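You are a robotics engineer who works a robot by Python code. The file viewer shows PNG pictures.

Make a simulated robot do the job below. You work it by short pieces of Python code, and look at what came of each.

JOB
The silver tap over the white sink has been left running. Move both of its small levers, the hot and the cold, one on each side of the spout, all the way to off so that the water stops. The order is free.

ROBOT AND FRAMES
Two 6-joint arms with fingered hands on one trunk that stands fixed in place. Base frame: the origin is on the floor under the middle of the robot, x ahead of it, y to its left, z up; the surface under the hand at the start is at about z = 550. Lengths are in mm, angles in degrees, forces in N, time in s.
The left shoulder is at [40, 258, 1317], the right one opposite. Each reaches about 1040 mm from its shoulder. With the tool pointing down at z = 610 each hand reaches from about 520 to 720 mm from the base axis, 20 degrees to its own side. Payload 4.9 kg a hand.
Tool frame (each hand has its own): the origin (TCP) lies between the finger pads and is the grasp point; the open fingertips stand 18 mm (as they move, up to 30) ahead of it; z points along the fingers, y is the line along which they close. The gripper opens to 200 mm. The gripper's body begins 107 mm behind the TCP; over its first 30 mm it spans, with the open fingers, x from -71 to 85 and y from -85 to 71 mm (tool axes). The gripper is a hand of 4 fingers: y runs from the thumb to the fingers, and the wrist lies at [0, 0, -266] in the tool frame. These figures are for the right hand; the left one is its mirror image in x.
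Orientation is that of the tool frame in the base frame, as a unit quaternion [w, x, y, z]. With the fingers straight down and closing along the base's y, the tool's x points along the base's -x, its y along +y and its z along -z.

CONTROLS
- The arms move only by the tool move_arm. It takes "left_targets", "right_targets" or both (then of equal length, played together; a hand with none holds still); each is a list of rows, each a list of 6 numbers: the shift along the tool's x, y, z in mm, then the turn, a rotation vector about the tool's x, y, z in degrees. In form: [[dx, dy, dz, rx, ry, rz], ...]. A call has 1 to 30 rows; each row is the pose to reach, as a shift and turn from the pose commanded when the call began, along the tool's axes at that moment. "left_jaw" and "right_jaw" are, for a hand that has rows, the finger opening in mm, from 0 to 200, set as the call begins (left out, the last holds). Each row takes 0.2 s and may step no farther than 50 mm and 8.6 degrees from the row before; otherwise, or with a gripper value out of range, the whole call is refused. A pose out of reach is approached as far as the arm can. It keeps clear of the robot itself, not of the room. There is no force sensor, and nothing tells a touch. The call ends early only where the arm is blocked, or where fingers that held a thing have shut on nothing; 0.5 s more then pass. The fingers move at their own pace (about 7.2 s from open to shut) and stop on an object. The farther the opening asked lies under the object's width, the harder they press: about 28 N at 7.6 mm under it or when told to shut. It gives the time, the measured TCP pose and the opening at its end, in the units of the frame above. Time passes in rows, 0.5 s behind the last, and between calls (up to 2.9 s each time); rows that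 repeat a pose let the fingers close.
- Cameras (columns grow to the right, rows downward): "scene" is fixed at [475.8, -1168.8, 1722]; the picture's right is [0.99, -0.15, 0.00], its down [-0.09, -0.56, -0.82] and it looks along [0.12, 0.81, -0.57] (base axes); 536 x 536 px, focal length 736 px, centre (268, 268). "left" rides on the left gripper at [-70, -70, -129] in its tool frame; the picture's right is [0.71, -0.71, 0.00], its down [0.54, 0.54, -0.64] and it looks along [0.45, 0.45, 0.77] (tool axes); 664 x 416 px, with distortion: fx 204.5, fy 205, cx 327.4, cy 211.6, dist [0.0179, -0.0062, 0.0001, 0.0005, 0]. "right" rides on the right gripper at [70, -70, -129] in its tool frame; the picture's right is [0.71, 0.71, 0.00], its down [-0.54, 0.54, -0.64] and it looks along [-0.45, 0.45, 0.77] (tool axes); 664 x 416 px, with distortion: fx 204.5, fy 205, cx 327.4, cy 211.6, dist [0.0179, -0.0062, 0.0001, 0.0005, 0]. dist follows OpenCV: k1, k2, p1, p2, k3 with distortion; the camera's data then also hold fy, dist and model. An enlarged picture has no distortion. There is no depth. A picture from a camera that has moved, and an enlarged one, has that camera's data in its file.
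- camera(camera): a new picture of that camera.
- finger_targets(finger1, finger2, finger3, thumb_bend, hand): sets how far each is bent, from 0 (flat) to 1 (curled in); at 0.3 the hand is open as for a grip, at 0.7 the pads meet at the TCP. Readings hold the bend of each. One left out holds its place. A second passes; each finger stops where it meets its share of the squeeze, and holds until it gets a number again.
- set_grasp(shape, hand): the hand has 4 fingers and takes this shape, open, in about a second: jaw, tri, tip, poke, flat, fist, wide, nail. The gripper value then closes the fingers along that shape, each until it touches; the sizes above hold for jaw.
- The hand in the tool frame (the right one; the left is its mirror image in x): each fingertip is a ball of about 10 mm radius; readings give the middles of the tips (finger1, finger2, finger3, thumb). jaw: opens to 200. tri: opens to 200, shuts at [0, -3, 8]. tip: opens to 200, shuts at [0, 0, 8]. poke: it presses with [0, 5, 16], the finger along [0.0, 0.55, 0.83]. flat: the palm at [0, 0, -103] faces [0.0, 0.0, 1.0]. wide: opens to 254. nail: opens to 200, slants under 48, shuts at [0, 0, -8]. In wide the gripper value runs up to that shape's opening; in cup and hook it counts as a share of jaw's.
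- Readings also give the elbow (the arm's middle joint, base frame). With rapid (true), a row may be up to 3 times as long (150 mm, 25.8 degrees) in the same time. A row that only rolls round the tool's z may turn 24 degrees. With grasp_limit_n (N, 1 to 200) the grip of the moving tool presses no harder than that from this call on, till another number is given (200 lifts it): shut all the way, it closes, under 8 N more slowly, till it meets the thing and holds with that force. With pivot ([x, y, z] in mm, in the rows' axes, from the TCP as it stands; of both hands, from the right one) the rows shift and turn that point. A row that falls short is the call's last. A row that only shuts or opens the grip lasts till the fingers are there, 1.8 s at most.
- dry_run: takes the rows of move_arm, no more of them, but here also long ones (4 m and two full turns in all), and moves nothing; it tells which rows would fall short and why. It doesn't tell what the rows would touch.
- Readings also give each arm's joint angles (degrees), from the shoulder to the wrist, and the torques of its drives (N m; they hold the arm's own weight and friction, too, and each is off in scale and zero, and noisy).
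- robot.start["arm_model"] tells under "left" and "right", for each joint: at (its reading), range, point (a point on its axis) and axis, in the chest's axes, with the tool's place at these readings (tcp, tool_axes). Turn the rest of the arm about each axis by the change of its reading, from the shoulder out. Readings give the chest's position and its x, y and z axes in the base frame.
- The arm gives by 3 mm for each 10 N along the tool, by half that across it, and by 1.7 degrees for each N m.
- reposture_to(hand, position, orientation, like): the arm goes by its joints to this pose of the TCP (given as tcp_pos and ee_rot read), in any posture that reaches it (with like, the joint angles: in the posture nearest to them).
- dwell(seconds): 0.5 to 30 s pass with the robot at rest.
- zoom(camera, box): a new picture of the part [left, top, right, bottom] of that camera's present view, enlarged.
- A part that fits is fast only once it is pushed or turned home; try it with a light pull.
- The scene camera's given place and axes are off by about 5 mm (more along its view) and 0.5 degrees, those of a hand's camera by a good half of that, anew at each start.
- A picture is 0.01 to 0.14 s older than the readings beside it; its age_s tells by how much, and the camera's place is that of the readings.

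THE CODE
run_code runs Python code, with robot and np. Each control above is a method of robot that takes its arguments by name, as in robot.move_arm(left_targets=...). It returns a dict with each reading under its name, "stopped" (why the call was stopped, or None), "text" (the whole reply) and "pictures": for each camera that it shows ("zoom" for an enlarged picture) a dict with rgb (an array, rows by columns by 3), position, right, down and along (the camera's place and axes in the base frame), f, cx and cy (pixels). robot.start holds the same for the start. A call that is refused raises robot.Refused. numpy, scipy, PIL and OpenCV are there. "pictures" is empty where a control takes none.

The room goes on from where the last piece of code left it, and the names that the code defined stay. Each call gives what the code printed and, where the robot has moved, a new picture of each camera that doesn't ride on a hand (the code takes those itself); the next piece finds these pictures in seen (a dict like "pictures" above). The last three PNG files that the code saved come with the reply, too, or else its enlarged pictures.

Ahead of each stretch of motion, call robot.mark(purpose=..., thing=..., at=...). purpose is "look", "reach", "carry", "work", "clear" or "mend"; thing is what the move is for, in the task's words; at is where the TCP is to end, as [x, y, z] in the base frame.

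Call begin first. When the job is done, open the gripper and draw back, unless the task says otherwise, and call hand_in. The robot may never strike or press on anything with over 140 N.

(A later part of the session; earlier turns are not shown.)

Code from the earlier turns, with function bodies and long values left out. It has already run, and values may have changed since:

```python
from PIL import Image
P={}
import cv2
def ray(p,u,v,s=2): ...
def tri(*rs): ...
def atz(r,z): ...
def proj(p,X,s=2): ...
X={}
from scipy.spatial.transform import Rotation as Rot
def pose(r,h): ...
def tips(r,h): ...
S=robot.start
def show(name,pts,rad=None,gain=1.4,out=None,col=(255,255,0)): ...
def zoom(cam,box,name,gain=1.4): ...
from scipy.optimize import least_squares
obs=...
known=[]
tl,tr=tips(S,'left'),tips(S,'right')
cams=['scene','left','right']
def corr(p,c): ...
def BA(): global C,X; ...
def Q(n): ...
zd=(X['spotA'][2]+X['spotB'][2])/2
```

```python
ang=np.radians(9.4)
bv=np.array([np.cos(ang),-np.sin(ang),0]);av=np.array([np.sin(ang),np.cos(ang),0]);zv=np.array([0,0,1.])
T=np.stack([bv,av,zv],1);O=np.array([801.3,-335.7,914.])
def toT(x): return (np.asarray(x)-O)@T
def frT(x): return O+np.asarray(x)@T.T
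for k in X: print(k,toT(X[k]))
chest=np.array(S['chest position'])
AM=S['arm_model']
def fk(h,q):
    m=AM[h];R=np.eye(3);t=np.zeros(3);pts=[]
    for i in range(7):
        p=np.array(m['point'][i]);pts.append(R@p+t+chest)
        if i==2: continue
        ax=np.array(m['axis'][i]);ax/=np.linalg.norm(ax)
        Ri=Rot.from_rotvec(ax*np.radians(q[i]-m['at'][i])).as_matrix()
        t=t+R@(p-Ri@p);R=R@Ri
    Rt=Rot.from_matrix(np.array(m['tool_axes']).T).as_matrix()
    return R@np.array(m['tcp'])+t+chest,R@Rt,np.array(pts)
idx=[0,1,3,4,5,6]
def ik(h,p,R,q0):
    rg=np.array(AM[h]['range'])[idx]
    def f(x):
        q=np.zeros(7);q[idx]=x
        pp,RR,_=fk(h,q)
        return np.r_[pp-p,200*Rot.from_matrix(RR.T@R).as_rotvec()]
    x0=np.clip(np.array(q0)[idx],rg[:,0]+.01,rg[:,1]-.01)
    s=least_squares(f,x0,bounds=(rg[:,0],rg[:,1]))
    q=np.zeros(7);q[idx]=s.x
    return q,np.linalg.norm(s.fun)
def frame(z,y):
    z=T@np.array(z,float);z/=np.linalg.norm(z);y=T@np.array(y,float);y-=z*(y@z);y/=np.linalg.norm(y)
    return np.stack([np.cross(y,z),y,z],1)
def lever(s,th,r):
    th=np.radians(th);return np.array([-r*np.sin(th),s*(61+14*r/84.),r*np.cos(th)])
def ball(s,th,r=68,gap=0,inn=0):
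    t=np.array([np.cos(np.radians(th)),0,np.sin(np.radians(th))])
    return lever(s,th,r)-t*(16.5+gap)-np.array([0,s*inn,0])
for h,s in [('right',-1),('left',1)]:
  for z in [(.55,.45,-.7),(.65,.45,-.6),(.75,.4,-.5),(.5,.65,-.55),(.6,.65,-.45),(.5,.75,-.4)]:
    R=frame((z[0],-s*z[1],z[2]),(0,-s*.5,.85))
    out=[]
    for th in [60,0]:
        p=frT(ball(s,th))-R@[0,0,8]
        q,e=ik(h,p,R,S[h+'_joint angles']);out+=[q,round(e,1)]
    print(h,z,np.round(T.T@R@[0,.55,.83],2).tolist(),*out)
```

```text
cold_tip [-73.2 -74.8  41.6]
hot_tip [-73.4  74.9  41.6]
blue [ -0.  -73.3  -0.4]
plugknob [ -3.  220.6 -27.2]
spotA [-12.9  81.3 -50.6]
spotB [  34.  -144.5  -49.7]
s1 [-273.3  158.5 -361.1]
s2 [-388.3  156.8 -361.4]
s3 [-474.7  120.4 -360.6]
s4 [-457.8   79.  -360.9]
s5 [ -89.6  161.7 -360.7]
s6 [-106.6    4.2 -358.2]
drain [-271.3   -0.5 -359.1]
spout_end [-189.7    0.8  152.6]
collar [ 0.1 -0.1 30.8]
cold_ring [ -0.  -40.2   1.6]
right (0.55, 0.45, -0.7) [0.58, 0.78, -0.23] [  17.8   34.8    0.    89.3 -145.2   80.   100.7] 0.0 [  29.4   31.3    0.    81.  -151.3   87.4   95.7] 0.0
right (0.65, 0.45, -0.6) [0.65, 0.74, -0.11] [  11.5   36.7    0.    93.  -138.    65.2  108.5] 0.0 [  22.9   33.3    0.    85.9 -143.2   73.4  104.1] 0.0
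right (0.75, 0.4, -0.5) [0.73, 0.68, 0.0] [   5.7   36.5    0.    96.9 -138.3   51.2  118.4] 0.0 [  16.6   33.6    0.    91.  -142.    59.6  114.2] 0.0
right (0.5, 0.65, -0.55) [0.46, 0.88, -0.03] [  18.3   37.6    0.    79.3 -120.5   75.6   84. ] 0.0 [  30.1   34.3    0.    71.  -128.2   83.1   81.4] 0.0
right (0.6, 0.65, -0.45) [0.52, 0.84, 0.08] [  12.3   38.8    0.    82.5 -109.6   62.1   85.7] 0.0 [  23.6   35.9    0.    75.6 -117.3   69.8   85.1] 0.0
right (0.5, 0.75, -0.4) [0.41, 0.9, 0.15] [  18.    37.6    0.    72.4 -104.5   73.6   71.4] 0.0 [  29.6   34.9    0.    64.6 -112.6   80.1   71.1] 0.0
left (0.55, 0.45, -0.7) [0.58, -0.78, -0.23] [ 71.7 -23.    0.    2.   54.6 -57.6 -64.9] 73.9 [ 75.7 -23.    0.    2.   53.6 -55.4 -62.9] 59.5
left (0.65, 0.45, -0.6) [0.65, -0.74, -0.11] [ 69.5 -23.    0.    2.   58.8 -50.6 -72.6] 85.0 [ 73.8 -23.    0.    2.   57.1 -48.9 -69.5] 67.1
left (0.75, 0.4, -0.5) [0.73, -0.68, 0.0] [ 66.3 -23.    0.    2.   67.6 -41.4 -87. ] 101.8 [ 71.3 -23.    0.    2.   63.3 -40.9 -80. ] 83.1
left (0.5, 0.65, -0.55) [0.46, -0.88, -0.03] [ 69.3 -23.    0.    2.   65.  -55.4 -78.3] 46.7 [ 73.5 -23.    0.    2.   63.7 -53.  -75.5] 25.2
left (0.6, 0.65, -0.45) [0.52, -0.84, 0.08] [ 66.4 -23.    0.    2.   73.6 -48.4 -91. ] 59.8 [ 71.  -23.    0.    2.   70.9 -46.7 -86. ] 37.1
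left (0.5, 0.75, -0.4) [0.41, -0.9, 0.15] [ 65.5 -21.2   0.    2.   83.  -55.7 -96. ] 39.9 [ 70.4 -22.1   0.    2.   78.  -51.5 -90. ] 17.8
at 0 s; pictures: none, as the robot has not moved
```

```python
robot.mark(purpose='reach',thing='cold lever',at=frT(ball(-1,60,gap=10)).round().tolist())
r=robot.set_grasp(shape='poke',hand='right');print(r['text'])
last=r
zoom('scene',[0,150,230,380],'sp')
def cam(c,name,gain=1.3):
    p=robot.camera(camera=c)['pictures'][c];p['cam']=c;P[name]=p
    im=np.clip(p['rgb'].astype(float)*gain,0,255).astype(np.uint8)
    Image.fromarray(im).resize((im.shape[1]*2,im.shape[0]*2),Image.LANCZOS).save(name+'.png')
cam('right','rp')
```

```text
t: 1.6
left_tcp_pos: [736.6, -34.3, 1179.0]
left_ee_rot: [0.001, 0.199, 0.98, -0.001]
left_grip_width: 199.7
left_shape: jaw
left_bend: [0.3, 0.3, 0.3, 0.3]
left_fingertips: [[-110.1, 0.2, 7.9], [0.0, 109.7, 7.9], [109.2, -0.5, 7.7], [0.2, -110.7, 7.4]]
left_joint angles: [85.6, -23.1, 0.0, 26.5, 118.7, 147.2, -150.1]
left_joint torques: [24.95, -3.64, -1.3, 14.08, 0.31, -0.09, 0.24]
left_elbow: [385.5, 113.1, 1320.0]
right_tcp_pos: [405.2, -461.7, 1202.2]
right_ee_rot: [0.0, 0.2, 0.98, 0.001]
right_grip_width: 0.0
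right_shape: poke
right_bend: [0.75, 0.76, 0.75, 0.83]
right_fingertips: [[32.9, -0.1, -35.3], [-0.6, 30.5, -36.3], [-31.9, -0.6, -36.3], [0.3, 4.3, 6.3]]
right_joint angles: [18.9, 96.8, 0.0, 119.7, -121.3, 129.4, 96.7]
right_joint torques: [12.54, 12.51, 0.53, -1.64, -0.34, 0.33, -0.01]
right_elbow: [56.6, -628.3, 1371.0]
chest position: [1.5, -0.7, 1315.9]
chest axes: [[1.0, 0.0, 0.0], [0.0, 1.0, 0.0], [0.0, 0.0, 1.0]]
at 2 s; pictures: scene, sp.png, rp.png
```

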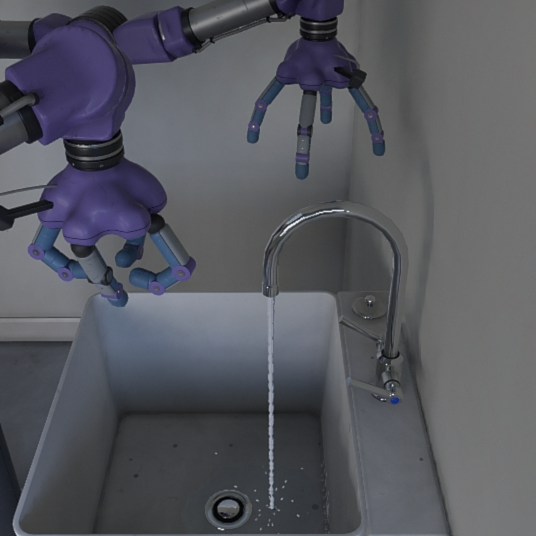

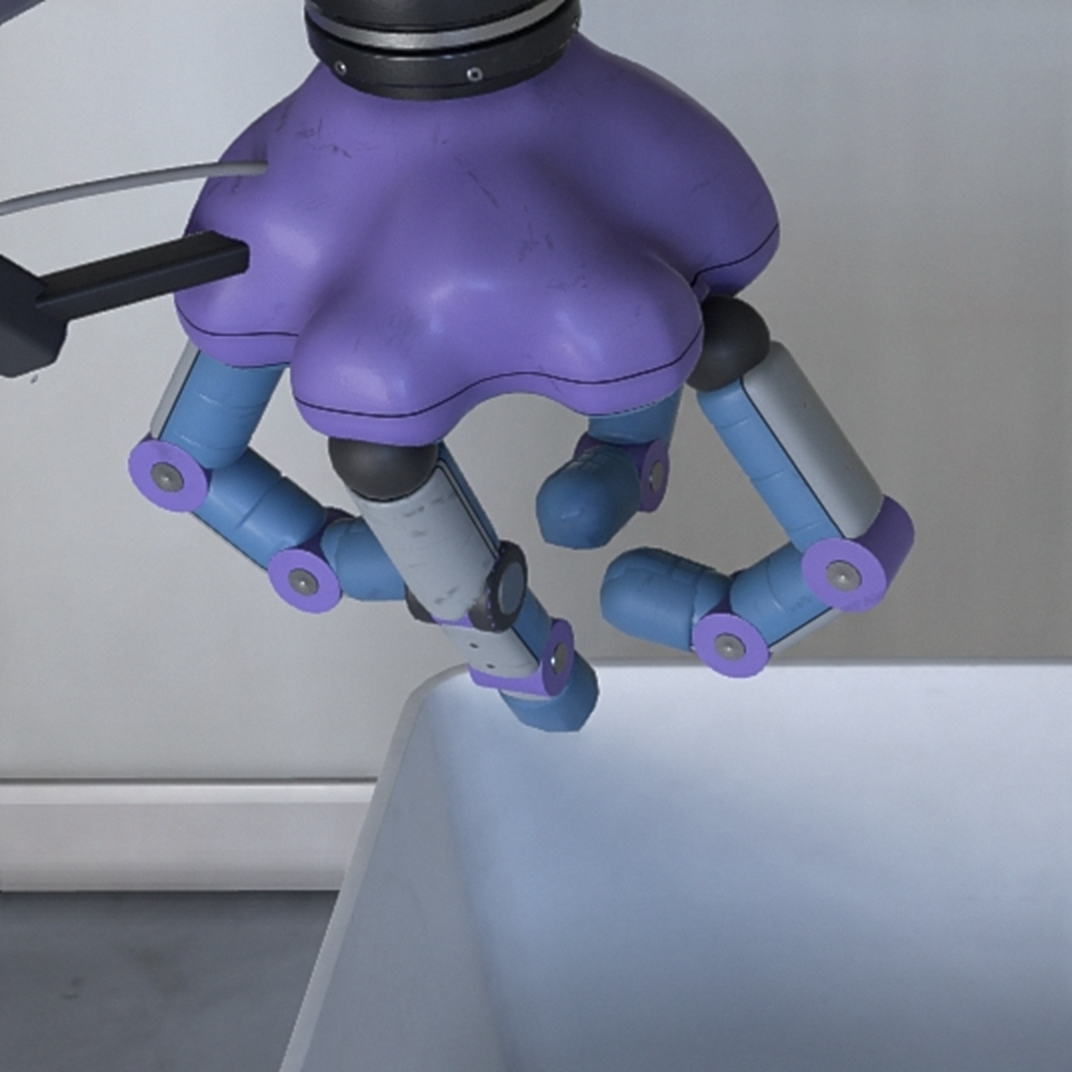

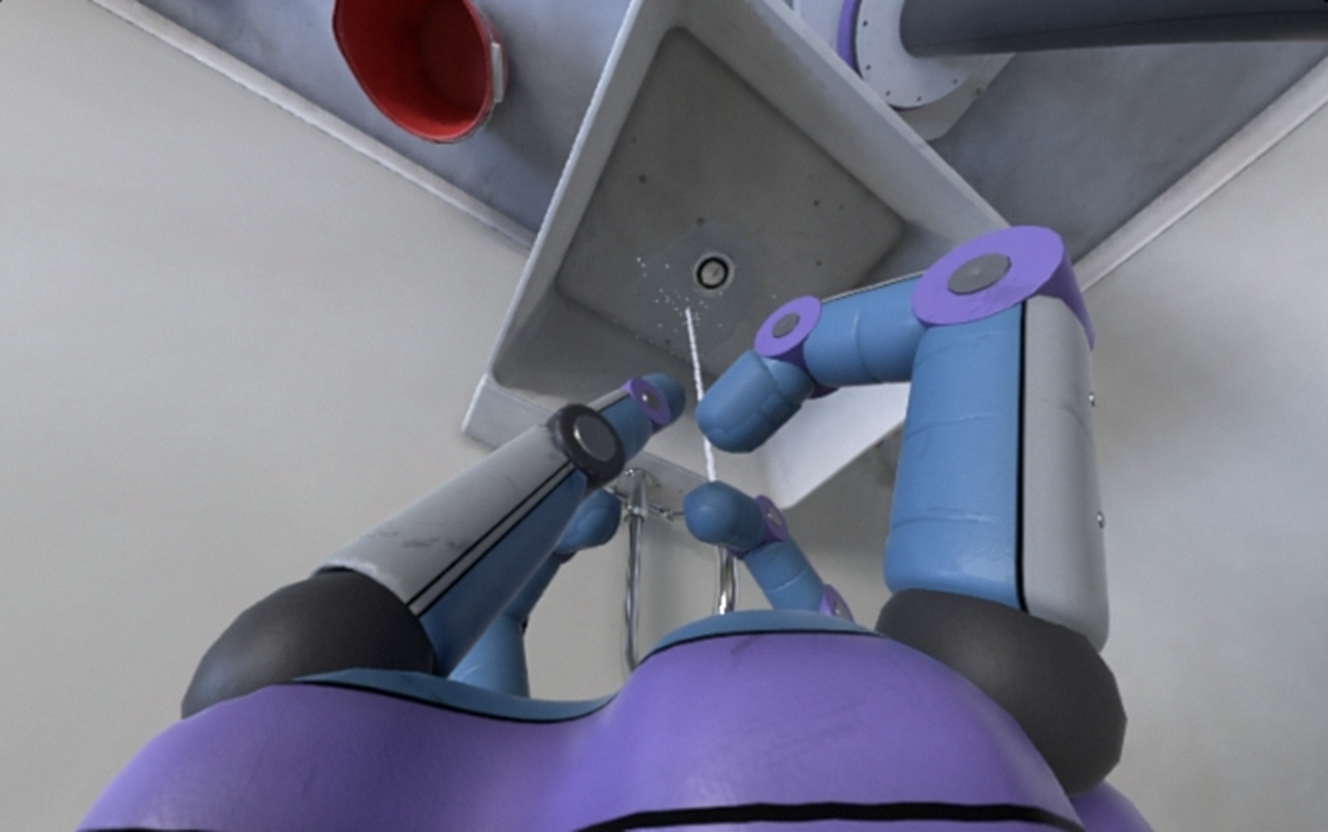

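```python
p,R=pose(last,'right')
def onplane(n,u,v,ax,val):
    o,d=ray(Q(n),u,v);o=R.T@(o-p);d=R.T@d
    return o+d*(val-o[ax])/d[ax]
print('f3',onplane('sp',725,342,1,0),onplane('sp',843,575,1,-12),onplane('sp',728,646,1,-11))
print('f1',onplane('sp',166,477,1,-12),onplane('sp',302,582,1,-11))
print('th',onplane('sp',383,452,0,0),onplane('sp',511,587,0,-13),onplane('sp',560,659,0,-11))
print('f1 r',onplane('rp',978,273,1,-12),onplane('rp',785,324,1,-11),'th r',onplane('rp',594,436,0,13),onplane('rp',648,400,0,11))
print('open f3',onplane('sr',707,212,1,0),onplane('sr',855,447,1,-12),onplane('sr',922,591,1,-11))
```

```text
f3 [ -59.2    0.  -109. ] [-88.2 -12.  -56.2] [-56.4 -11.  -29.1]
f1 [ 87.2 -12.  -56.3] [ 56.1 -11.  -29.1]
th [   0.   -56.6 -105.8] [-13.  -32.8 -54.5] [-11.  -10.6 -16.8]
f1 r [ 90.2 -12.  -56.7] [ 58.6 -11.  -29. ] th r [ 13.  -33.9 -55. ] [ 11.  -14.6 -20.4]
open f3 [ -58.6    0.  -108.8] [-93.7 -12.  -59.3] [-106.8  -11.   -20.2]
at 2 s; pictures: none, as the robot has not moved
```

```python
TIP=np.array([0,4.5,6.5])
def chain(ps,rs,n=5):
    o=[]
    for i in range(len(ps)-1):
        for t in np.linspace(0,1,n): o.append(np.r_[np.array(ps[i])*(1-t)+np.array(ps[i+1])*t,rs[i]*(1-t)+rs[i+1]*t])
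    return o
def handmodel(h):
    o=[]
    for d in [(1,0),(0,1),(-1,0)]:
        o+=chain([(d[0]*a,d[1]*a,z) for a,z in [(58,-107),(90,-56),(57,-29),(32,-36)]],[14,15,13,11])
    for d in [(1,0),(0,1),(-1,0),(0,-1)]: o.append([d[0]*48,d[1]*48,-128,26])
    for d in [(1,1),(-1,1),(-1,-1),(1,-1)]: o.append([d[0]*36,d[1]*36,-128,26])
    sx=1 if h=='right' else -1
    o+=[[0,0,-140,42],[sx*76,-76,-139,24],[sx*55,-55,-139,15],[0,0,-185,38],[0,0,-266,85]]
    th=chain([(0,-57,-107),(0,-33,-55),(0,-12,-18)],[14,14,12.5])
    dist=chain([(0,-12,-18),TIP],[11,10])
    return np.array(o,float),np.array(th),np.array(dist)
HM={h:handmodel(h) for h in ['left','right']}
def seg(x,a,b):
    a=np.array(a,float);b=np.array(b,float);t=np.clip((x-a)@(b-a)/((b-a)@(b-a)),0,1)
    return np.linalg.norm(x-a-t[:,None]*(b-a),axis=1)
def box(x,lo,hi):
    d=np.maximum(np.array(lo)-x,x-np.array(hi));return np.linalg.norm(np.maximum(d,0),axis=1)+np.minimum(d.max(1),0)
def tapplane(n,u,v):
    o,d=ray(Q(n),u,v);o=toT(o);d=d@T;return o-d*o[1]/d[1]
SP=[np.array([0,0,30.])]+[tapplane('sz1',u,v) for u,v in [(783,330),(745,240),(670,175),(520,127),(370,158),(265,225),(210,330),(204,500)]]
print(np.array(SP))
def env(x):
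    return {'wall':50-x[:,0],'deck':box(x,[-75,-275,-400],[50,275,-49]),
     'rim':np.minimum.reduce([box(x,[-550,258,-400],[-60,278,-47]),box(x,[-550,-278,-400],[-60,-258,-47]),box(x,[-560,-278,-400],[-530,278,-47])]),
     'plug':np.minimum(box(x,[-43,180,-50],[37,261,-42]),seg(x,[-3,220,-50],[-3,220,-32])-12),
     'body':np.minimum(seg(x,[0,0,-50],[0,0,15])-21,seg(x,[0,-61,0],[0,61,0])-14),
     'spout':np.minimum.reduce([seg(x,SP[i],SP[i+1]) for i in range(len(SP)-1)])-13,
     'stream':seg(x,[-190,0,150],[-190,0,-360])-6}
def levd(x,s,th): return seg(x,lever(s,th,0),lever(s,th,81))-6.8
def clear(h,p,R,ths,q=None):
    b,t,d=HM[h];al=np.vstack([b,t]);x=toT(p+al[:,:3]@R.T);rr=al[:,3]
    if q is not None:
        pts=fk(h,q)[2];c=np.array(chain([pts[3],pts[5]],[70,65],6));x=np.vstack([x,toT(c[:,:3])]);rr=np.r_[rr,c[:,3]]
    o={k:float((v-rr).min()) for k,v in env(x).items()}
    for nm,m in [('lev_hand',b),('lev_thumb',t),('lev_tip',d)]:
        xx=toT(p+m[:,:3]@R.T);o[nm]=float(min((levd(xx,s,th)-m[:,3]).min() for s,th in zip((-1,1),ths)))
    xx=toT(p+d[:,:3]@R.T);o['tip_env']=float(min((v-d[:,3]).min() for v in env(xx).values()))
    return o
def ori(s,az,el,roll):
    az,el=np.radians([az,el])
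    z=(np.cos(el)*np.cos(az),-s*np.cos(el)*np.sin(az),-np.sin(el))
    return frame(z,(0,0,1))@Rot.from_rotvec([0,0,np.radians(roll)]).as_matrix()
def wristok(h,p,R):
    w=p-266*R[:,2];sh=np.array([41.5,258 if h=='left' else -258,1316]);d=w-sh
    return np.degrees(np.arcsin(d[1]/np.linalg.norm(d)))*(1 if h=='left' else -1),np.linalg.norm(d)
print(wristok('left',*pose(S,'left')))
res={}
for h,s in [('right',-1),('left',1)]:
    L=[];R0=pose(S,h)[1]
    for az in range(20,101,10):
      for el in range(10,71,10):
        for roll in range(-180,180,15):
            R=ori(s,az,el,roll);m={};ok=True
            for th in [61,30,0]:
                p=frT(ball(s,th))-R@TIP
                a,dd=wristok(h,p,R)
                if a<-25 or dd>790: ok=False;break
                c=clear(h,p,R,(th,th))
                for k in c: m[k]=min(m.get(k,1e9),c[k])
            if not ok: continue
            sc=min(min(v for k,v in m.items() if k not in('lev_tip','lev_thumb','tip_env')),m['lev_thumb']*5)
            L.append((round(sc),az,el,roll,round(np.degrees(Rot.from_matrix(R0.T@R).magnitude())),np.round(T.T@R@[0,.55,.83],2).tolist(),{k:round(v) for k,v in m.items()}))
    L.sort(key=lambda x:-x[0]);res[h]=L
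    print(h,len(L))
    for l in L[:14]: print(l)
```

```text
[[   0.     0.    30. ]
 [  -3.2    0.   221.2]
 [ -18.6    0.   255.4]
 [ -44.1    0.   279.3]
 [ -91.7    0.   296.7]
 [-137.7    0.   285.6]
 [-170.1    0.   261.1]
 [-187.5    0.   221.3]
 [-189.5   -0.   153. ]]
(np.float64(-22.431162915509987), np.float64(764.3953819201162))
right 1241
(23, 20, 10, -45, 81, [0.7, 0.67, 0.24], {'wall': 65, 'deck': 42, 'rim': 57, 'plug': 221, 'body': 49, 'spout': 46, 'stream': 31, 'lev_hand': 23, 'lev_thumb': 18, 'lev_tip': 0, 'tip_env': 47})
(23, 30, 10, -60, 81, [0.51, 0.85, 0.13], {'wall': 60, 'deck': 36, 'rim': 36, 'plug': 244, 'body': 45, 'spout': 54, 'stream': 31, 'lev_hand': 23, 'lev_thumb': 16, 'lev_tip': 0, 'tip_env': 47})
(23, 40, 10, -60, 83, [0.36, 0.92, 0.13], {'wall': 53, 'deck': 35, 'rim': 26, 'plug': 253, 'body': 46, 'spout': 60, 'stream': 40, 'lev_hand': 23, 'lev_thumb': 17, 'lev_tip': 0, 'tip_env': 47})
(22, 20, 10, -60, 80, [0.65, 0.74, 0.13], {'wall': 68, 'deck': 35, 'rim': 58, 'plug': 235, 'body': 43, 'spout': 46, 'stream': 28, 'lev_hand': 22, 'lev_thumb': 16, 'lev_tip': 0, 'tip_env': 47})
(22, 30, 10, -45, 80, [0.57, 0.78, 0.24], {'wall': 56, 'deck': 44, 'rim': 35, 'plug': 237, 'body': 51, 'spout': 54, 'stream': 43, 'lev_hand': 22, 'lev_thumb': 18, 'lev_tip': 0, 'tip_env': 47})
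(22, 40, 10, -45, 80, [0.43, 0.87, 0.24], {'wall': 47, 'deck': 44, 'rim': 25, 'plug': 250, 'body': 50, 'spout': 61, 'stream': 53, 'lev_hand': 22, 'lev_thumb': 18, 'lev_tip': 0, 'tip_env': 47})
(22, 50, 10, -45, 82, [0.27, 0.93, 0.24], {'wall': 33, 'deck': 31, 'rim': 25, 'plug': 260, 'body': 50, 'spout': 68, 'stream': 64, 'lev_hand': 22, 'lev_thumb': 18, 'lev_tip': 0, 'tip_env': 47})
(21, 20, 10, -120, 99, [0.56, 0.71, -0.41], {'wall': 70, 'deck': 22, 'rim': 50, 'plug': 215, 'body': 51, 'spout': 49, 'stream': 21, 'lev_hand': 21, 'lev_thumb': 5, 'lev_tip': -1, 'tip_env': 47})
(21, 30, 10, -75, 84, [0.46, 0.88, -0.0], {'wall': 66, 'deck': 28, 'rim': 32, 'plug': 238, 'body': 41, 'spout': 56, 'stream': 22, 'lev_hand': 21, 'lev_thumb': 14, 'lev_tip': 0, 'tip_env': 47})
(21, 30, 10, 120, 169, [0.9, -0.03, -0.41], {'wall': 64, 'deck': 24, 'rim': 43, 'plug': 243, 'body': 49, 'spout': 57, 'stream': 54, 'lev_hand': 21, 'lev_thumb': 6, 'lev_tip': 0, 'tip_env': 47})
(21, 40, 10, 120, 162, [0.9, 0.13, -0.41], {'wall': 55, 'deck': 21, 'rim': 31, 'plug': 253, 'body': 50, 'spout': 61, 'stream': 69, 'lev_hand': 21, 'lev_thumb': 5, 'lev_tip': 0, 'tip_env': 47})
(21, 40, 20, -60, 73, [0.36, 0.93, -0.03], {'wall': 45, 'deck': 44, 'rim': 29, 'plug': 250, 'body': 55, 'spout': 57, 'stream': 39, 'lev_hand': 21, 'lev_thumb': 14, 'lev_tip': 0, 'tip_env': 47})
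(21, 50, 10, 120, 154, [0.86, 0.28, -0.41], {'wall': 39, 'deck': 21, 'rim': 30, 'plug': 262, 'body': 51, 'spout': 65, 'stream': 84, 'lev_hand': 21, 'lev_thumb': 5, 'lev_tip': 0, 'tip_env': 47})
(21, 60, 10, 120, 147, [0.8, 0.43, -0.41], {'wall': 22, 'deck': 21, 'rim': 33, 'plug': 266, 'body': 52, 'spout': 68, 'stream': 98, 'lev_hand': 22, 'lev_thumb': 5, 'lev_tip': 0, 'tip_env': 47})
left 125
(22, 50, 10, 45, 173, [0.27, -0.93, 0.24], {'wall': 33, 'deck': 31, 'rim': 25, 'plug': 56, 'body': 50, 'spout': 68, 'stream': 64, 'lev_hand': 22, 'lev_thumb': 18, 'lev_tip': 0, 'tip_env': 47})
(20, 50, 10, -105, 82, [0.92, -0.27, -0.28], {'wall': 30, 'deck': 28, 'rim': 29, 'plug': 35, 'body': 44, 'spout': 65, 'stream': 89, 'lev_hand': 20, 'lev_thumb': 8, 'lev_tip': 0, 'tip_env': 47})
(20, 50, 10, 30, 162, [0.37, -0.87, 0.32], {'wall': 25, 'deck': 37, 'rim': 24, 'plug': 62, 'body': 48, 'spout': 67, 'stream': 59, 'lev_hand': 20, 'lev_thumb': 19, 'lev_tip': 0, 'tip_env': 46})
(19, 50, 10, -15, 129, [0.69, -0.61, 0.38], {'wall': 28, 'deck': 36, 'rim': 24, 'plug': 29, 'body': 47, 'spout': 72, 'stream': 42, 'lev_hand': 19, 'lev_thumb': 20, 'lev_tip': 0, 'tip_env': 46})
(19, 50, 20, 45, 173, [0.29, -0.95, 0.08], {'wall': 25, 'deck': 51, 'rim': 27, 'plug': 68, 'body': 54, 'spout': 60, 'stream': 60, 'lev_hand': 19, 'lev_thumb': 16, 'lev_tip': 0, 'tip_env': 47})
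(18, 50, 10, 0, 140, [0.59, -0.7, 0.4], {'wall': 23, 'deck': 40, 'rim': 23, 'plug': 52, 'body': 46, 'spout': 71, 'stream': 43, 'lev_hand': 18, 'lev_thumb': 21, 'lev_tip': 0, 'tip_env': 45})
(18, 50, 10, 15, 151, [0.48, -0.79, 0.38], {'wall': 21, 'deck': 37, 'rim': 24, 'plug': 68, 'body': 47, 'spout': 68, 'stream': 48, 'lev_hand': 18, 'lev_thumb': 20, 'lev_tip': 0, 'tip_env': 45})
(18, 50, 20, -30, 114, [0.82, -0.55, 0.16], {'wall': 40, 'deck': 28, 'rim': 66, 'plug': 24, 'body': 53, 'spout': 58, 'stream': 43, 'lev_hand': 18, 'lev_thumb': 17, 'lev_tip': 0, 'tip_env': 47})
(18, 60, 20, -30, 121, [0.71, -0.68, 0.16], {'wall': 24, 'deck': 28, 'rim': 57, 'plug': 21, 'body': 53, 'spout': 68, 'stream': 56, 'lev_hand': 18, 'lev_thumb': 17, 'lev_tip': 0, 'tip_env': 47})
(17, 50, 10, -120, 80, [0.86, -0.28, -0.41], {'wall': 39, 'deck': 21, 'rim': 30, 'plug': 17, 'body': 51, 'spout': 65, 'stream': 84, 'lev_hand': 21, 'lev_thumb': 5, 'lev_tip': 0, 'tip_env': 47})
(17, 50, 10, -90, 86, [0.95, -0.27, -0.14], {'wall': 26, 'deck': 17, 'rim': 28, 'plug': 51, 'body': 40, 'spout': 66, 'stream': 89, 'lev_hand': 20, 'lev_thumb': 11, 'lev_tip': 0, 'tip_env': 47})
(17, 50, 10, 60, 175, [0.19, -0.97, 0.13], {'wall': 45, 'deck': 19, 'rim': 17, 'plug': 37, 'body': 47, 'spout': 68, 'stream': 52, 'lev_hand': 24, 'lev_thumb': 17, 'lev_tip': 0, 'tip_env': 47})
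(17, 50, 20, -105, 73, [0.88, -0.22, -0.42], {'wall': 31, 'deck': 37, 'rim': 70, 'plug': 46, 'body': 54, 'spout': 63, 'stream': 86, 'lev_hand': 17, 'lev_thumb': 5, 'lev_tip': 0, 'tip_env': 47})
(17, 50, 20, -90, 78, [0.92, -0.24, -0.28], {'wall': 24, 'deck': 27, 'rim': 72, 'plug': 57, 'body': 51, 'spout': 59, 'stream': 76, 'lev_hand': 17, 'lev_thumb': 8, 'lev_tip': 0, 'tip_env': 47})
at 2 s; pictures: none, as the robot has not moved
```

```python
import time
t0=time.time()
def armik(h,w):
    def f(x):
        q=np.zeros(7);q[[0,1,3]]=x
        return fk(h,q)[2][5]-w
    s=least_squares(f,[50,-10,60],bounds=([-66,-60,8],[170,147,144]))
    return s.x,np.linalg.norm(s.fun)
print(np.linalg.norm(fk('left',S['left_joint angles'])[2][5]-fk('left',S['left_joint angles'])[0]))
for h in ['left','right']:
  for th in [61,30,0]:
    print(h,'th',th)
    for el in [5,10,15,20,25,30,40]:
        row=[]
        for az in ([50,55,60,65,70,75,80] if h=='left' else [0,10,15,20,25,30,40]):
            R=ori(1,az,el,0);w=frT(ball(1,th))-272.5*R[:,2]
            x,e=armik(h,w);row.append('%d:%.1f/%.0f%s'%(az,x[1],x[2],'!' if e>1 else ''))
        print(' el',el,*row)
print(time.time()-t0)
```

```text
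265.7010914517451
left th 61
 el 5 50:-25.1/50 55:-23.0/44 60:-21.1/36 65:-19.3/23 70:-18.1/10! 75:-17.5/10! 80:-16.9/10!
 el 10 50:-26.2/54 55:-24.0/49 60:-22.0/42 65:-20.2/32 70:-18.6/10! 75:-17.9/10! 80:-17.4/10!
 el 15 50:-27.3/56 55:-25.0/52 60:-23.0/45 65:-21.2/37 70:-19.5/21 75:-18.5/10! 80:-17.9/10!
 el 20 50:-28.3/58 55:-26.1/53 60:-24.0/48 65:-22.2/40 70:-20.5/28 75:-19.2/10! 80:-18.6/10!
 el 25 50:-29.3/59 55:-27.1/54 60:-25.0/49 65:-23.2/41 70:-21.5/31 75:-20.0/10! 80:-19.4/10!
 el 30 50:-30.3/58 55:-28.1/54 60:-26.0/49 65:-24.2/42 70:-22.5/32 75:-20.9/10! 80:-20.3/10!
 el 40 50:-31.7/55 55:-29.7/51 60:-27.9/46 65:-26.1/39 70:-24.5/29 75:-23.0/10! 80:-22.5/10!
left th 30
 el 5 50:-25.3/50 55:-23.2/44 60:-21.2/35 65:-19.4/19 70:-18.3/10! 75:-17.6/10! 80:-17.1/10!
 el 10 50:-26.3/53 55:-24.1/48 60:-22.1/40 65:-20.2/29 70:-18.7/10! 75:-18.0/10! 80:-17.5/10!
 el 15 50:-27.3/55 55:-25.0/50 60:-23.0/43 65:-21.1/34 70:-19.3/10 75:-18.6/10! 80:-18.0/10!
 el 20 50:-28.2/56 55:-25.9/51 60:-23.9/45 65:-22.0/36 70:-20.3/20 75:-19.2/10! 80:-18.7/10!
 el 25 50:-29.1/57 55:-26.8/52 60:-24.8/46 65:-22.9/37 70:-21.2/24 75:-20.0/10! 80:-19.4/10!
 el 30 50:-29.8/56 55:-27.7/51 60:-25.7/45 65:-23.8/37 70:-22.1/24 75:-20.9/10! 80:-20.3/10!
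 el 40 50:-31.0/51 55:-29.1/47 60:-27.3/41 65:-25.5/33 70:-23.9/17 75:-23.0/10! 80:-22.4/10!
left th 0
 el 5 50:-24.1/40 55:-22.0/31 60:-20.0/10! 65:-19.0/10! 70:-18.2/10! 75:-17.5/10! 80:-17.0/10!
 el 10 50:-24.9/44 55:-22.8/36 60:-20.9/23 65:-19.5/10! 70:-18.6/10! 75:-17.9/10! 80:-17.4/10!
 el 15 50:-25.7/46 55:-23.6/39 60:-21.7/28 65:-20.0/10! 70:-19.1/10! 75:-18.4/10! 80:-17.9/10!
 el 20 50:-26.5/47 55:-24.4/41 60:-22.5/31 65:-20.6/10! 70:-19.7/10! 75:-19.0/10! 80:-18.5/10!
 el 25 50:-27.3/47 55:-25.2/41 60:-23.2/31 65:-21.3/10! 70:-20.5/10! 75:-19.8/10! 80:-19.2/10!
 el 30 50:-27.9/45 55:-25.9/39 60:-24.0/30 65:-22.2/10! 70:-21.3/10! 75:-20.6/10! 80:-20.1/10!
 el 40 50:-28.8/39 55:-27.0/32 60:-25.2/19 65:-24.0/10! 70:-23.2/10! 75:-22.6/10! 80:-22.0/10!
right th 61
 el 5 0:-7.8/95 10:-14.1/92 15:-16.7/90 20:-18.8/87 25:-20.5/83 30:-21.6/79 40:-22.7/69
 el 10 0:-8.1/98 10:-14.7/95 15:-17.3/92 20:-19.5/89 25:-21.2/86 30:-22.4/82 40:-23.4/72
 el 15 0:-8.3/100 10:-15.0/97 15:-17.7/94 20:-19.9/92 25:-21.6/88 30:-22.8/84 40:-23.8/75
 el 20 0:-8.3/101 10:-15.1/98 15:-17.8/96 20:-20.0/93 25:-21.7/90 30:-22.9/86 40:-23.9/77
 el 25 0:-8.2/102 10:-14.8/99 15:-17.5/97 20:-19.7/94 25:-21.4/91 30:-22.6/88 40:-23.6/79
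 el 30 0:-7.9/102 10:-14.3/100 15:-16.9/97 20:-19.0/95 25:-20.7/92 30:-21.9/88 40:-23.0/80
 el 40 0:-6.9/101 10:-12.4/98 15:-14.7/96 20:-16.6/94 25:-18.2/92 30:-19.3/88 40:-20.6/81
right th 30
 el 5 0:-7.4/96 10:-13.9/93 15:-16.5/90 20:-18.7/87 25:-20.3/84 30:-21.5/80 40:-22.6/69
 el 10 0:-7.7/99 10:-14.4/95 15:-17.1/93 20:-19.3/90 25:-20.9/86 30:-22.1/82 40:-23.2/72
 el 15 0:-7.8/100 10:-14.6/97 15:-17.3/95 20:-19.5/92 25:-21.2/88 30:-22.4/84 40:-23.4/75
 el 20 0:-7.8/101 10:-14.5/98 15:-17.3/96 20:-19.5/93 25:-21.2/90 30:-22.4/86 40:-23.4/77
 el 25 0:-7.6/102 10:-14.2/99 15:-16.9/97 20:-19.1/94 25:-20.7/91 30:-21.9/87 40:-23.0/78
 el 30 0:-7.2/102 10:-13.6/99 15:-16.1/97 20:-18.3/94 25:-19.9/91 30:-21.1/88 40:-22.2/79
 el 40 0:-6.2/100 10:-11.6/97 15:-13.8/95 20:-15.7/93 25:-17.3/90 30:-18.4/87 40:-19.7/80
right th 0
 el 5 0:-6.2/93 10:-12.3/89 15:-14.8/87 20:-16.9/84 25:-18.5/80 30:-19.6/75 40:-20.7/64
 el 10 0:-6.3/95 10:-12.6/92 15:-15.2/89 20:-17.3/86 25:-18.9/82 30:-20.1/78 40:-21.2/67
 el 15 0:-6.4/96 10:-12.7/93 15:-15.3/91 20:-17.4/88 25:-19.1/84 30:-20.2/80 40:-21.3/70
 el 20 0:-6.3/97 10:-12.6/94 15:-15.2/92 20:-17.3/89 25:-18.9/85 30:-20.1/81 40:-21.2/71
 el 25 0:-6.1/98 10:-12.2/94 15:-14.7/92 20:-16.8/89 25:-18.4/86 30:-19.5/82 40:-20.7/73
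 el 30 0:-5.7/97 10:-11.6/94 15:-14.0/92 20:-16.0/89 25:-17.5/86 30:-18.7/82 40:-19.9/73
 el 40 0:-4.8/94 10:-9.7/92 15:-11.8/90 20:-13.6/87 25:-15.0/84 30:-16.1/81 40:-17.4/73
2.174071788787842
at 2 s; pictures: none, as the robot has not moved
```

```python
def ikb(h,p,R):
    best=None
    for j5 in (-120,0,120):
        for j7 in (-120,0,120):
            q,e=ik(h,p,R,[50 if h=='left' else 15,-20 if h=='left' else 35,0,50 if h=='left' else 85,j5,70,j7])
            if q[5]>0 and (best is None or e<best[1]): best=(q,e)
            if best and best[1]<.1: return best
    return best
def evalo(h,s,az,el,roll):
    R=ori(s,az,el,roll);m={};qs=[];q=None;E=0
    for th in [66,60,30,0,-4]:
        p=frT(ball(s,th))-R@TIP
        q,e=ikb(h,p,R) if q is None else ik(h,p,R,q)
        E=max(E,e);qs.append(q.round().astype(int).tolist())
        c=clear(h,p,R,(th,th),q)
        for k in c: m[k]=min(m.get(k,1e9),c[k])
    print(h,az,el,roll,'turn',round(np.degrees(Rot.from_matrix(pose(S,h)[1].T@R).magnitude())),'err',round(E,1),qs[0],qs[-1],np.round(T.T@R@[0,.55,.83],2).tolist(),{k:round(v) for k,v in m.items() if v<45})
for roll in range(-150,76,15): evalo('left',1,58,10,roll)
for roll in range(-150,76,15): evalo('left',1,61,15,roll)
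for az,el in [(40,20),(45,25),(45,30),(45,35)]:
    for roll in [-75,-60,-45,-30]: evalo('right',-1,az,el,roll)
```

```text
': 21, 'lev_thumb': 18, 'lev_tip': 0, 'tip_env': 43}
left 58 10 -15 turn 134 err 0.0 [36, -23, 0, 44, -131, 59, 87] [52, -21, 0, 25, -122, 55, 86] [0.6, -0.7, 0.38] {'wall': 9, 'deck': 30, 'rim': 20, 'plug': 24, 'lev_hand': 19, 'lev_thumb': 20, 'lev_tip': 0, 'tip_env': 40}
left 58 10 0 turn 145 err 0.0 [36, -22, 0, 43, -130, 59, 72] [53, -21, 0, 24, -121, 55, 70] [0.48, -0.77, 0.4] {'wall': 3, 'deck': 32, 'rim': 20, 'body': 45, 'lev_hand': 18, 'lev_thumb': 20, 'lev_tip': 0, 'tip_env': 39}
left 58 10 15 turn 157 err 0.0 [36, -22, 0, 43, -130, 59, 57] [53, -21, 0, 23, -120, 55, 55] [0.36, -0.85, 0.38] {'wall': 3, 'deck': 28, 'rim': 20, 'lev_hand': 17, 'lev_thumb': 18, 'lev_tip': 0, 'tip_env': 39}
left 58 10 30 turn 168 err 0.0 [37, -22, 0, 43, -130, 59, 42] [54, -21, 0, 23, -120, 55, 39] [0.24, -0.91, 0.32] {'wall': 8, 'deck': 27, 'rim': 21, 'lev_hand': 19, 'lev_thumb': 17, 'lev_tip': 0, 'tip_env': 41}
left 58 10 45 turn 180 err 0.0 [37, -22, 0, 42, -130, 59, 27] [54, -21, 0, 22, -120, 54, 24] [0.14, -0.96, 0.24] {'wall': 17, 'deck': 16, 'rim': 22, 'plug': 35, 'lev_hand': 20, 'lev_thumb': 16, 'lev_tip': 0, 'tip_env': 43}
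left 58 10 60 turn 169 err 0.0 [37, -22, 0, 42, -130, 59, 12] [54, -21, 0, 22, -119, 54, 9] [0.05, -0.99, 0.13] {'wall': 31, 'deck': 14, 'rim': 8, 'plug': 18, 'body': 44, 'lev_hand': 23, 'lev_thumb': 15, 'lev_tip': 0}
left 58 10 75 turn 158 err 0.0 [37, -22, 0, 42, -130, 59, -3] [55, -21, 0, 22, -119, 54, -6] [-0.0, -1.0, -0.0] {'deck': 4, 'rim': -5, 'plug': 19, 'body': 38, 'lev_hand': 22, 'lev_thumb': 14, 'lev_tip': 0}
left 61 15 -150 turn 76 err 0.1 [38, -23, 0, 44, -140, 63, -132] [56, -21, 0, 23, -130, 58, -135] [0.57, -0.46, -0.67] {'wall': 4, 'deck': -9, 'plug': 16, 'lev_hand': 25, 'lev_thumb': -3, 'lev_tip': -6}
left 61 15 -135 turn 75 err 0.4 [38, -23, 0, 45, -140, 63, -147] [56, -21, 0, 24, -130, 58, -149] [0.68, -0.42, -0.59] {'wall': 15, 'deck': 4, 'plug': 5, 'lev_hand': 23, 'lev_thumb': -1, 'lev_tip': -4}
left 61 15 -120 turn 77 err 0.5 [38, -23, 0, 45, -140, 64, -162] [55, -21, 0, 24, -130, 58, -164] [0.77, -0.41, -0.48] {'wall': 17, 'deck': 21, 'plug': 16, 'lev_hand': 20, 'lev_thumb': 2, 'lev_tip': -2}
left 61 15 -105 turn 81 err 13.3 [38, -23, 0, 46, -144, 65, -172] [51, -22, 0, 33, -138, 59, -172] [0.84, -0.41, -0.35] {'wall': 7, 'deck': 26, 'plug': 35, 'lev_hand': 19, 'lev_thumb': 5, 'lev_tip': 0}
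left 61 15 -90 turn 87 err 0.2 [38, -23, 0, 45, -140, 63, 167] [55, -21, 0, 24, -130, 58, 166] [0.87, -0.43, -0.21] {'wall': 1, 'deck': 14, 'plug': 41, 'body': 42, 'lev_hand': 18, 'lev_thumb': 8, 'lev_tip': 0}
left 61 15 -75 turn 94 err 0.0 [38, -23, 0, 44, -140, 63, 152] [55, -21, 0, 24, -130, 58, 150] [0.87, -0.48, -0.08] {'wall': 1, 'deck': 0, 'plug': 30, 'body': 42, 'lev_hand': 18, 'lev_thumb': 11, 'lev_tip': 0}
left 61 15 -60 turn 103 err 0.0 [38, -23, 0, 44, -140, 63, 137] [56, -21, 0, 23, -129, 58, 135] [0.84, -0.53, 0.05] {'wall': 6, 'deck': -15, 'plug': 17, 'lev_hand': 20, 'lev_thumb': 13, 'lev_tip': 0}
left 61 15 -45 turn 113 err 0.0 [38, -23, 0, 44, -139, 63, 122] [56, -21, 0, 22, -129, 58, 119] [0.78, -0.6, 0.16] {'wall': 16, 'deck': -2, 'rim': 44, 'plug': 1, 'lev_hand': 22, 'lev_thumb': 15, 'lev_tip': 0}
left 61 15 -30 turn 124 err 0.0 [38, -23, 0, 43, -139, 63, 107] [57, -21, 0, 21, -128, 58, 104] [0.69, -0.68, 0.25] {'wall': 16, 'deck': 16, 'rim': 44, 'plug': 10, 'lev_hand': 20, 'lev_thumb': 17, 'lev_tip': 0, 'tip_env': 45}
left 61 15 -15 turn 135 err 0.0 [38, -22, 0, 43, -139, 63, 91] [57, -21, 0, 20, -127, 57, 88] [0.58, -0.75, 0.3] {'wall': 4, 'deck': 36, 'rim': 43, 'plug': 30, 'lev_hand': 18, 'lev_thumb': 18, 'lev_tip': 0, 'tip_env': 43}
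left 61 15 0 turn 146 err 0.0 [39, -22, 0, 42, -138, 63, 76] [58, -21, 0, 18, -126, 57, 72] [0.46, -0.83, 0.32] {'wall': -2, 'deck': 36, 'rim': 43, 'lev_hand': 17, 'lev_thumb': 19, 'lev_tip': 0, 'tip_env': 42}
left 61 15 15 turn 158 err 0.0 [39, -22, 0, 42, -138, 63, 61] [59, -21, 0, 16, -125, 57, 56] [0.33, -0.89, 0.3] {'wall': -3, 'deck': 32, 'rim': 42, 'lev_hand': 16, 'lev_thumb': 18, 'lev_tip': 0, 'tip_env': 42}
left 61 15 30 turn 170 err 0.0 [39, -22, 0, 42, -138, 63, 46] [61, -21, 0, 14, -124, 56, 40] [0.21, -0.94, 0.25] {'wall': 1, 'deck': 33, 'rim': 27, 'lev_hand': 17, 'lev_thumb': 17, 'lev_tip': 0, 'tip_env': 43}
left 61 15 45 turn 178 err 0.0 [40, -22, 0, 41, -138, 63, 31] [62, -21, 0, 12, -122, 56, 24] [0.1, -0.98, 0.16] {'wall': 10, 'deck': 27, 'rim': 12, 'plug': 40, 'lev_hand': 19, 'lev_thumb': 16, 'lev_tip': 0}
left 61 15 60 turn 166 err 0.2 [40, -22, 0, 41, -138, 63, 16] [63, -21, 0, 10, -121, 55, 8] [0.01, -0.99, 0.05] {'wall': 24, 'deck': 20, 'rim': -1, 'plug': 27, 'lev_hand': 21, 'lev_thumb': 14, 'lev_tip': 0}
left 61 15 75 turn 154 err 0.3 [40, -22, 0, 41, -138, 63, 1] [63, -21, 0, 10, -121, 55, -7] [-0.06, -0.99, -0.08] {'wall': 41, 'deck': 0, 'rim': -9, 'plug': 28, 'body': 43, 'lev_hand': 20, 'lev_thumb': 13, 'lev_tip': 0}
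right 40 20 -75 turn 79 err 0.0 [6, 38, 0, 85, -100, 46, 33] [18, 36, 0, 79, -109, 54, 36] [0.29, 0.94, -0.15] {'deck': 33, 'rim': 15, 'stream': 30, 'lev_hand': 18, 'lev_thumb': 11, 'lev_tip': 0}
right 40 20 -60 turn 73 err 0.0 [6, 38, 0, 85, -100, 46, 48] [18, 36, 0, 79, -109, 54, 51] [0.36, 0.93, -0.03] {'wall': 40, 'deck': 42, 'rim': 27, 'stream': 38, 'lev_hand': 20, 'lev_thumb': 13, 'lev_tip': 0}
right 40 20 -45 turn 70 err 0.0 [6, 38, 0, 85, -100, 46, 63] [18, 36, 0, 79, -109, 54, 66] [0.45, 0.88, 0.08] {'wall': 33, 'lev_hand': 18, 'lev_thumb': 15, 'lev_tip': 0}
right 40 20 -30 turn 70 err 0.0 [6, 38, 0, 85, -100, 46, 78] [18, 36, 0, 79, -109, 54, 81] [0.55, 0.82, 0.16] {'wall': 29, 'deck': 45, 'stream': 44, 'lev_hand': 16, 'lev_thumb': 16, 'lev_tip': 0}
right 45 25 -75 turn 77 err 0.0 [11, 38, 0, 82, -107, 57, 31] [23, 35, 0, 75, -115, 66, 31] [0.2, 0.95, -0.22] {'wall': 42, 'deck': 35, 'rim': 19, 'stream': 35, 'lev_hand': 18, 'lev_thumb': 10, 'lev_tip': 0}
right 45 25 -60 turn 70 err 0.0 [10, 38, 0, 82, -107, 57, 46] [23, 35, 0, 75, -115, 66, 46] [0.28, 0.95, -0.1] {'wall': 30, 'deck': 45, 'rim': 22, 'stream': 42, 'lev_hand': 19, 'lev_thumb': 12, 'lev_tip': 0}
right 45 25 -45 turn 66 err 0.0 [10, 38, 0, 83, -106, 57, 61] [23, 36, 0, 75, -115, 66, 61] [0.37, 0.92, 0.0] {'wall': 21, 'rim': 37, 'lev_hand': 16, 'lev_thumb': 14, 'lev_tip': 0}
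right 45 25 -30 turn 65 err 0.0 [10, 38, 0, 83, -106, 57, 76] [23, 36, 0, 76, -115, 65, 76] [0.48, 0.87, 0.08] {'wall': 18, 'lev_hand': 15, 'lev_thumb': 15, 'lev_tip': 0}
right 45 30 -75 turn 73 err 0.0 [12, 38, 0, 84, -116, 62, 36] [25, 35, 0, 76, -124, 71, 35] [0.18, 0.93, -0.29] {'wall': 35, 'deck': 40, 'rim': 31, 'stream': 34, 'lev_hand': 17, 'lev_thumb': 9, 'lev_tip': -1}
right 45 30 -60 turn 66 err 0.0 [12, 38, 0, 84, -116, 62, 51] [25, 35, 0, 76, -124, 71, 50] [0.27, 0.94, -0.18] {'wall': 24, 'rim': 31, 'stream': 42, 'lev_hand': 18, 'lev_thumb': 11, 'lev_tip': 0}
right 45 30 -45 turn 61 err 0.0 [12, 38, 0, 84, -116, 62, 66] [25, 35, 0, 76, -124, 71, 65] [0.37, 0.92, -0.08] {'wall': 16, 'rim': 42, 'spout': 45, 'lev_hand': 15, 'lev_thumb': 12, 'lev_tip': 0}
right 45 30 -30 turn 60 err 0.0 [12, 38, 0, 84, -116, 62, 81] [25, 35, 0, 76, -124, 71, 80] [0.48, 0.87, -0.0] {'wall': 14, 'spout': 43, 'lev_hand': 14, 'lev_thumb': 13, 'lev_tip': 0}
right 45 35 -75 turn 69 err 0.0 [15, 37, 0, 84, -125, 68, 39] [28, 34, 0, 76, -132, 77, 36] [0.16, 0.91, -0.36] {'wall': 29, 'deck': 44, 'stream': 33, 'lev_hand': 16, 'lev_thumb': 8, 'lev_tip': -1}
right 45 35 -60 turn 61 err 0.0 [14, 38, 0, 84, -125, 68, 54] [28, 34, 0, 76, -132, 77, 51] [0.26, 0.93, -0.25] {'wall': 18, 'rim': 43, 'stream': 42, 'lev_hand': 17, 'lev_thumb': 9, 'lev_tip': 0}
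right 45 35 -45 turn 56 err 0.0 [14, 38, 0, 85, -124, 68, 69] [27, 34, 0, 76, -132, 77, 66] [0.36, 0.91, -0.16] {'wall': 11, 'spout': 41, 'lev_hand': 14, 'lev_thumb': 11, 'lev_tip': 0}
right 45 35 -30 turn 55 err 0.0 [14, 38, 0, 85, -124, 68, 85] [27, 34, 0, 76, -132, 77, 81] [0.48, 0.87, -0.09] {'wall': 10, 'spout': 38, 'lev_hand': 13, 'lev_thumb': 12, 'lev_tip': 0}
at 2 s; pictures: none, as the robot has not moved
```

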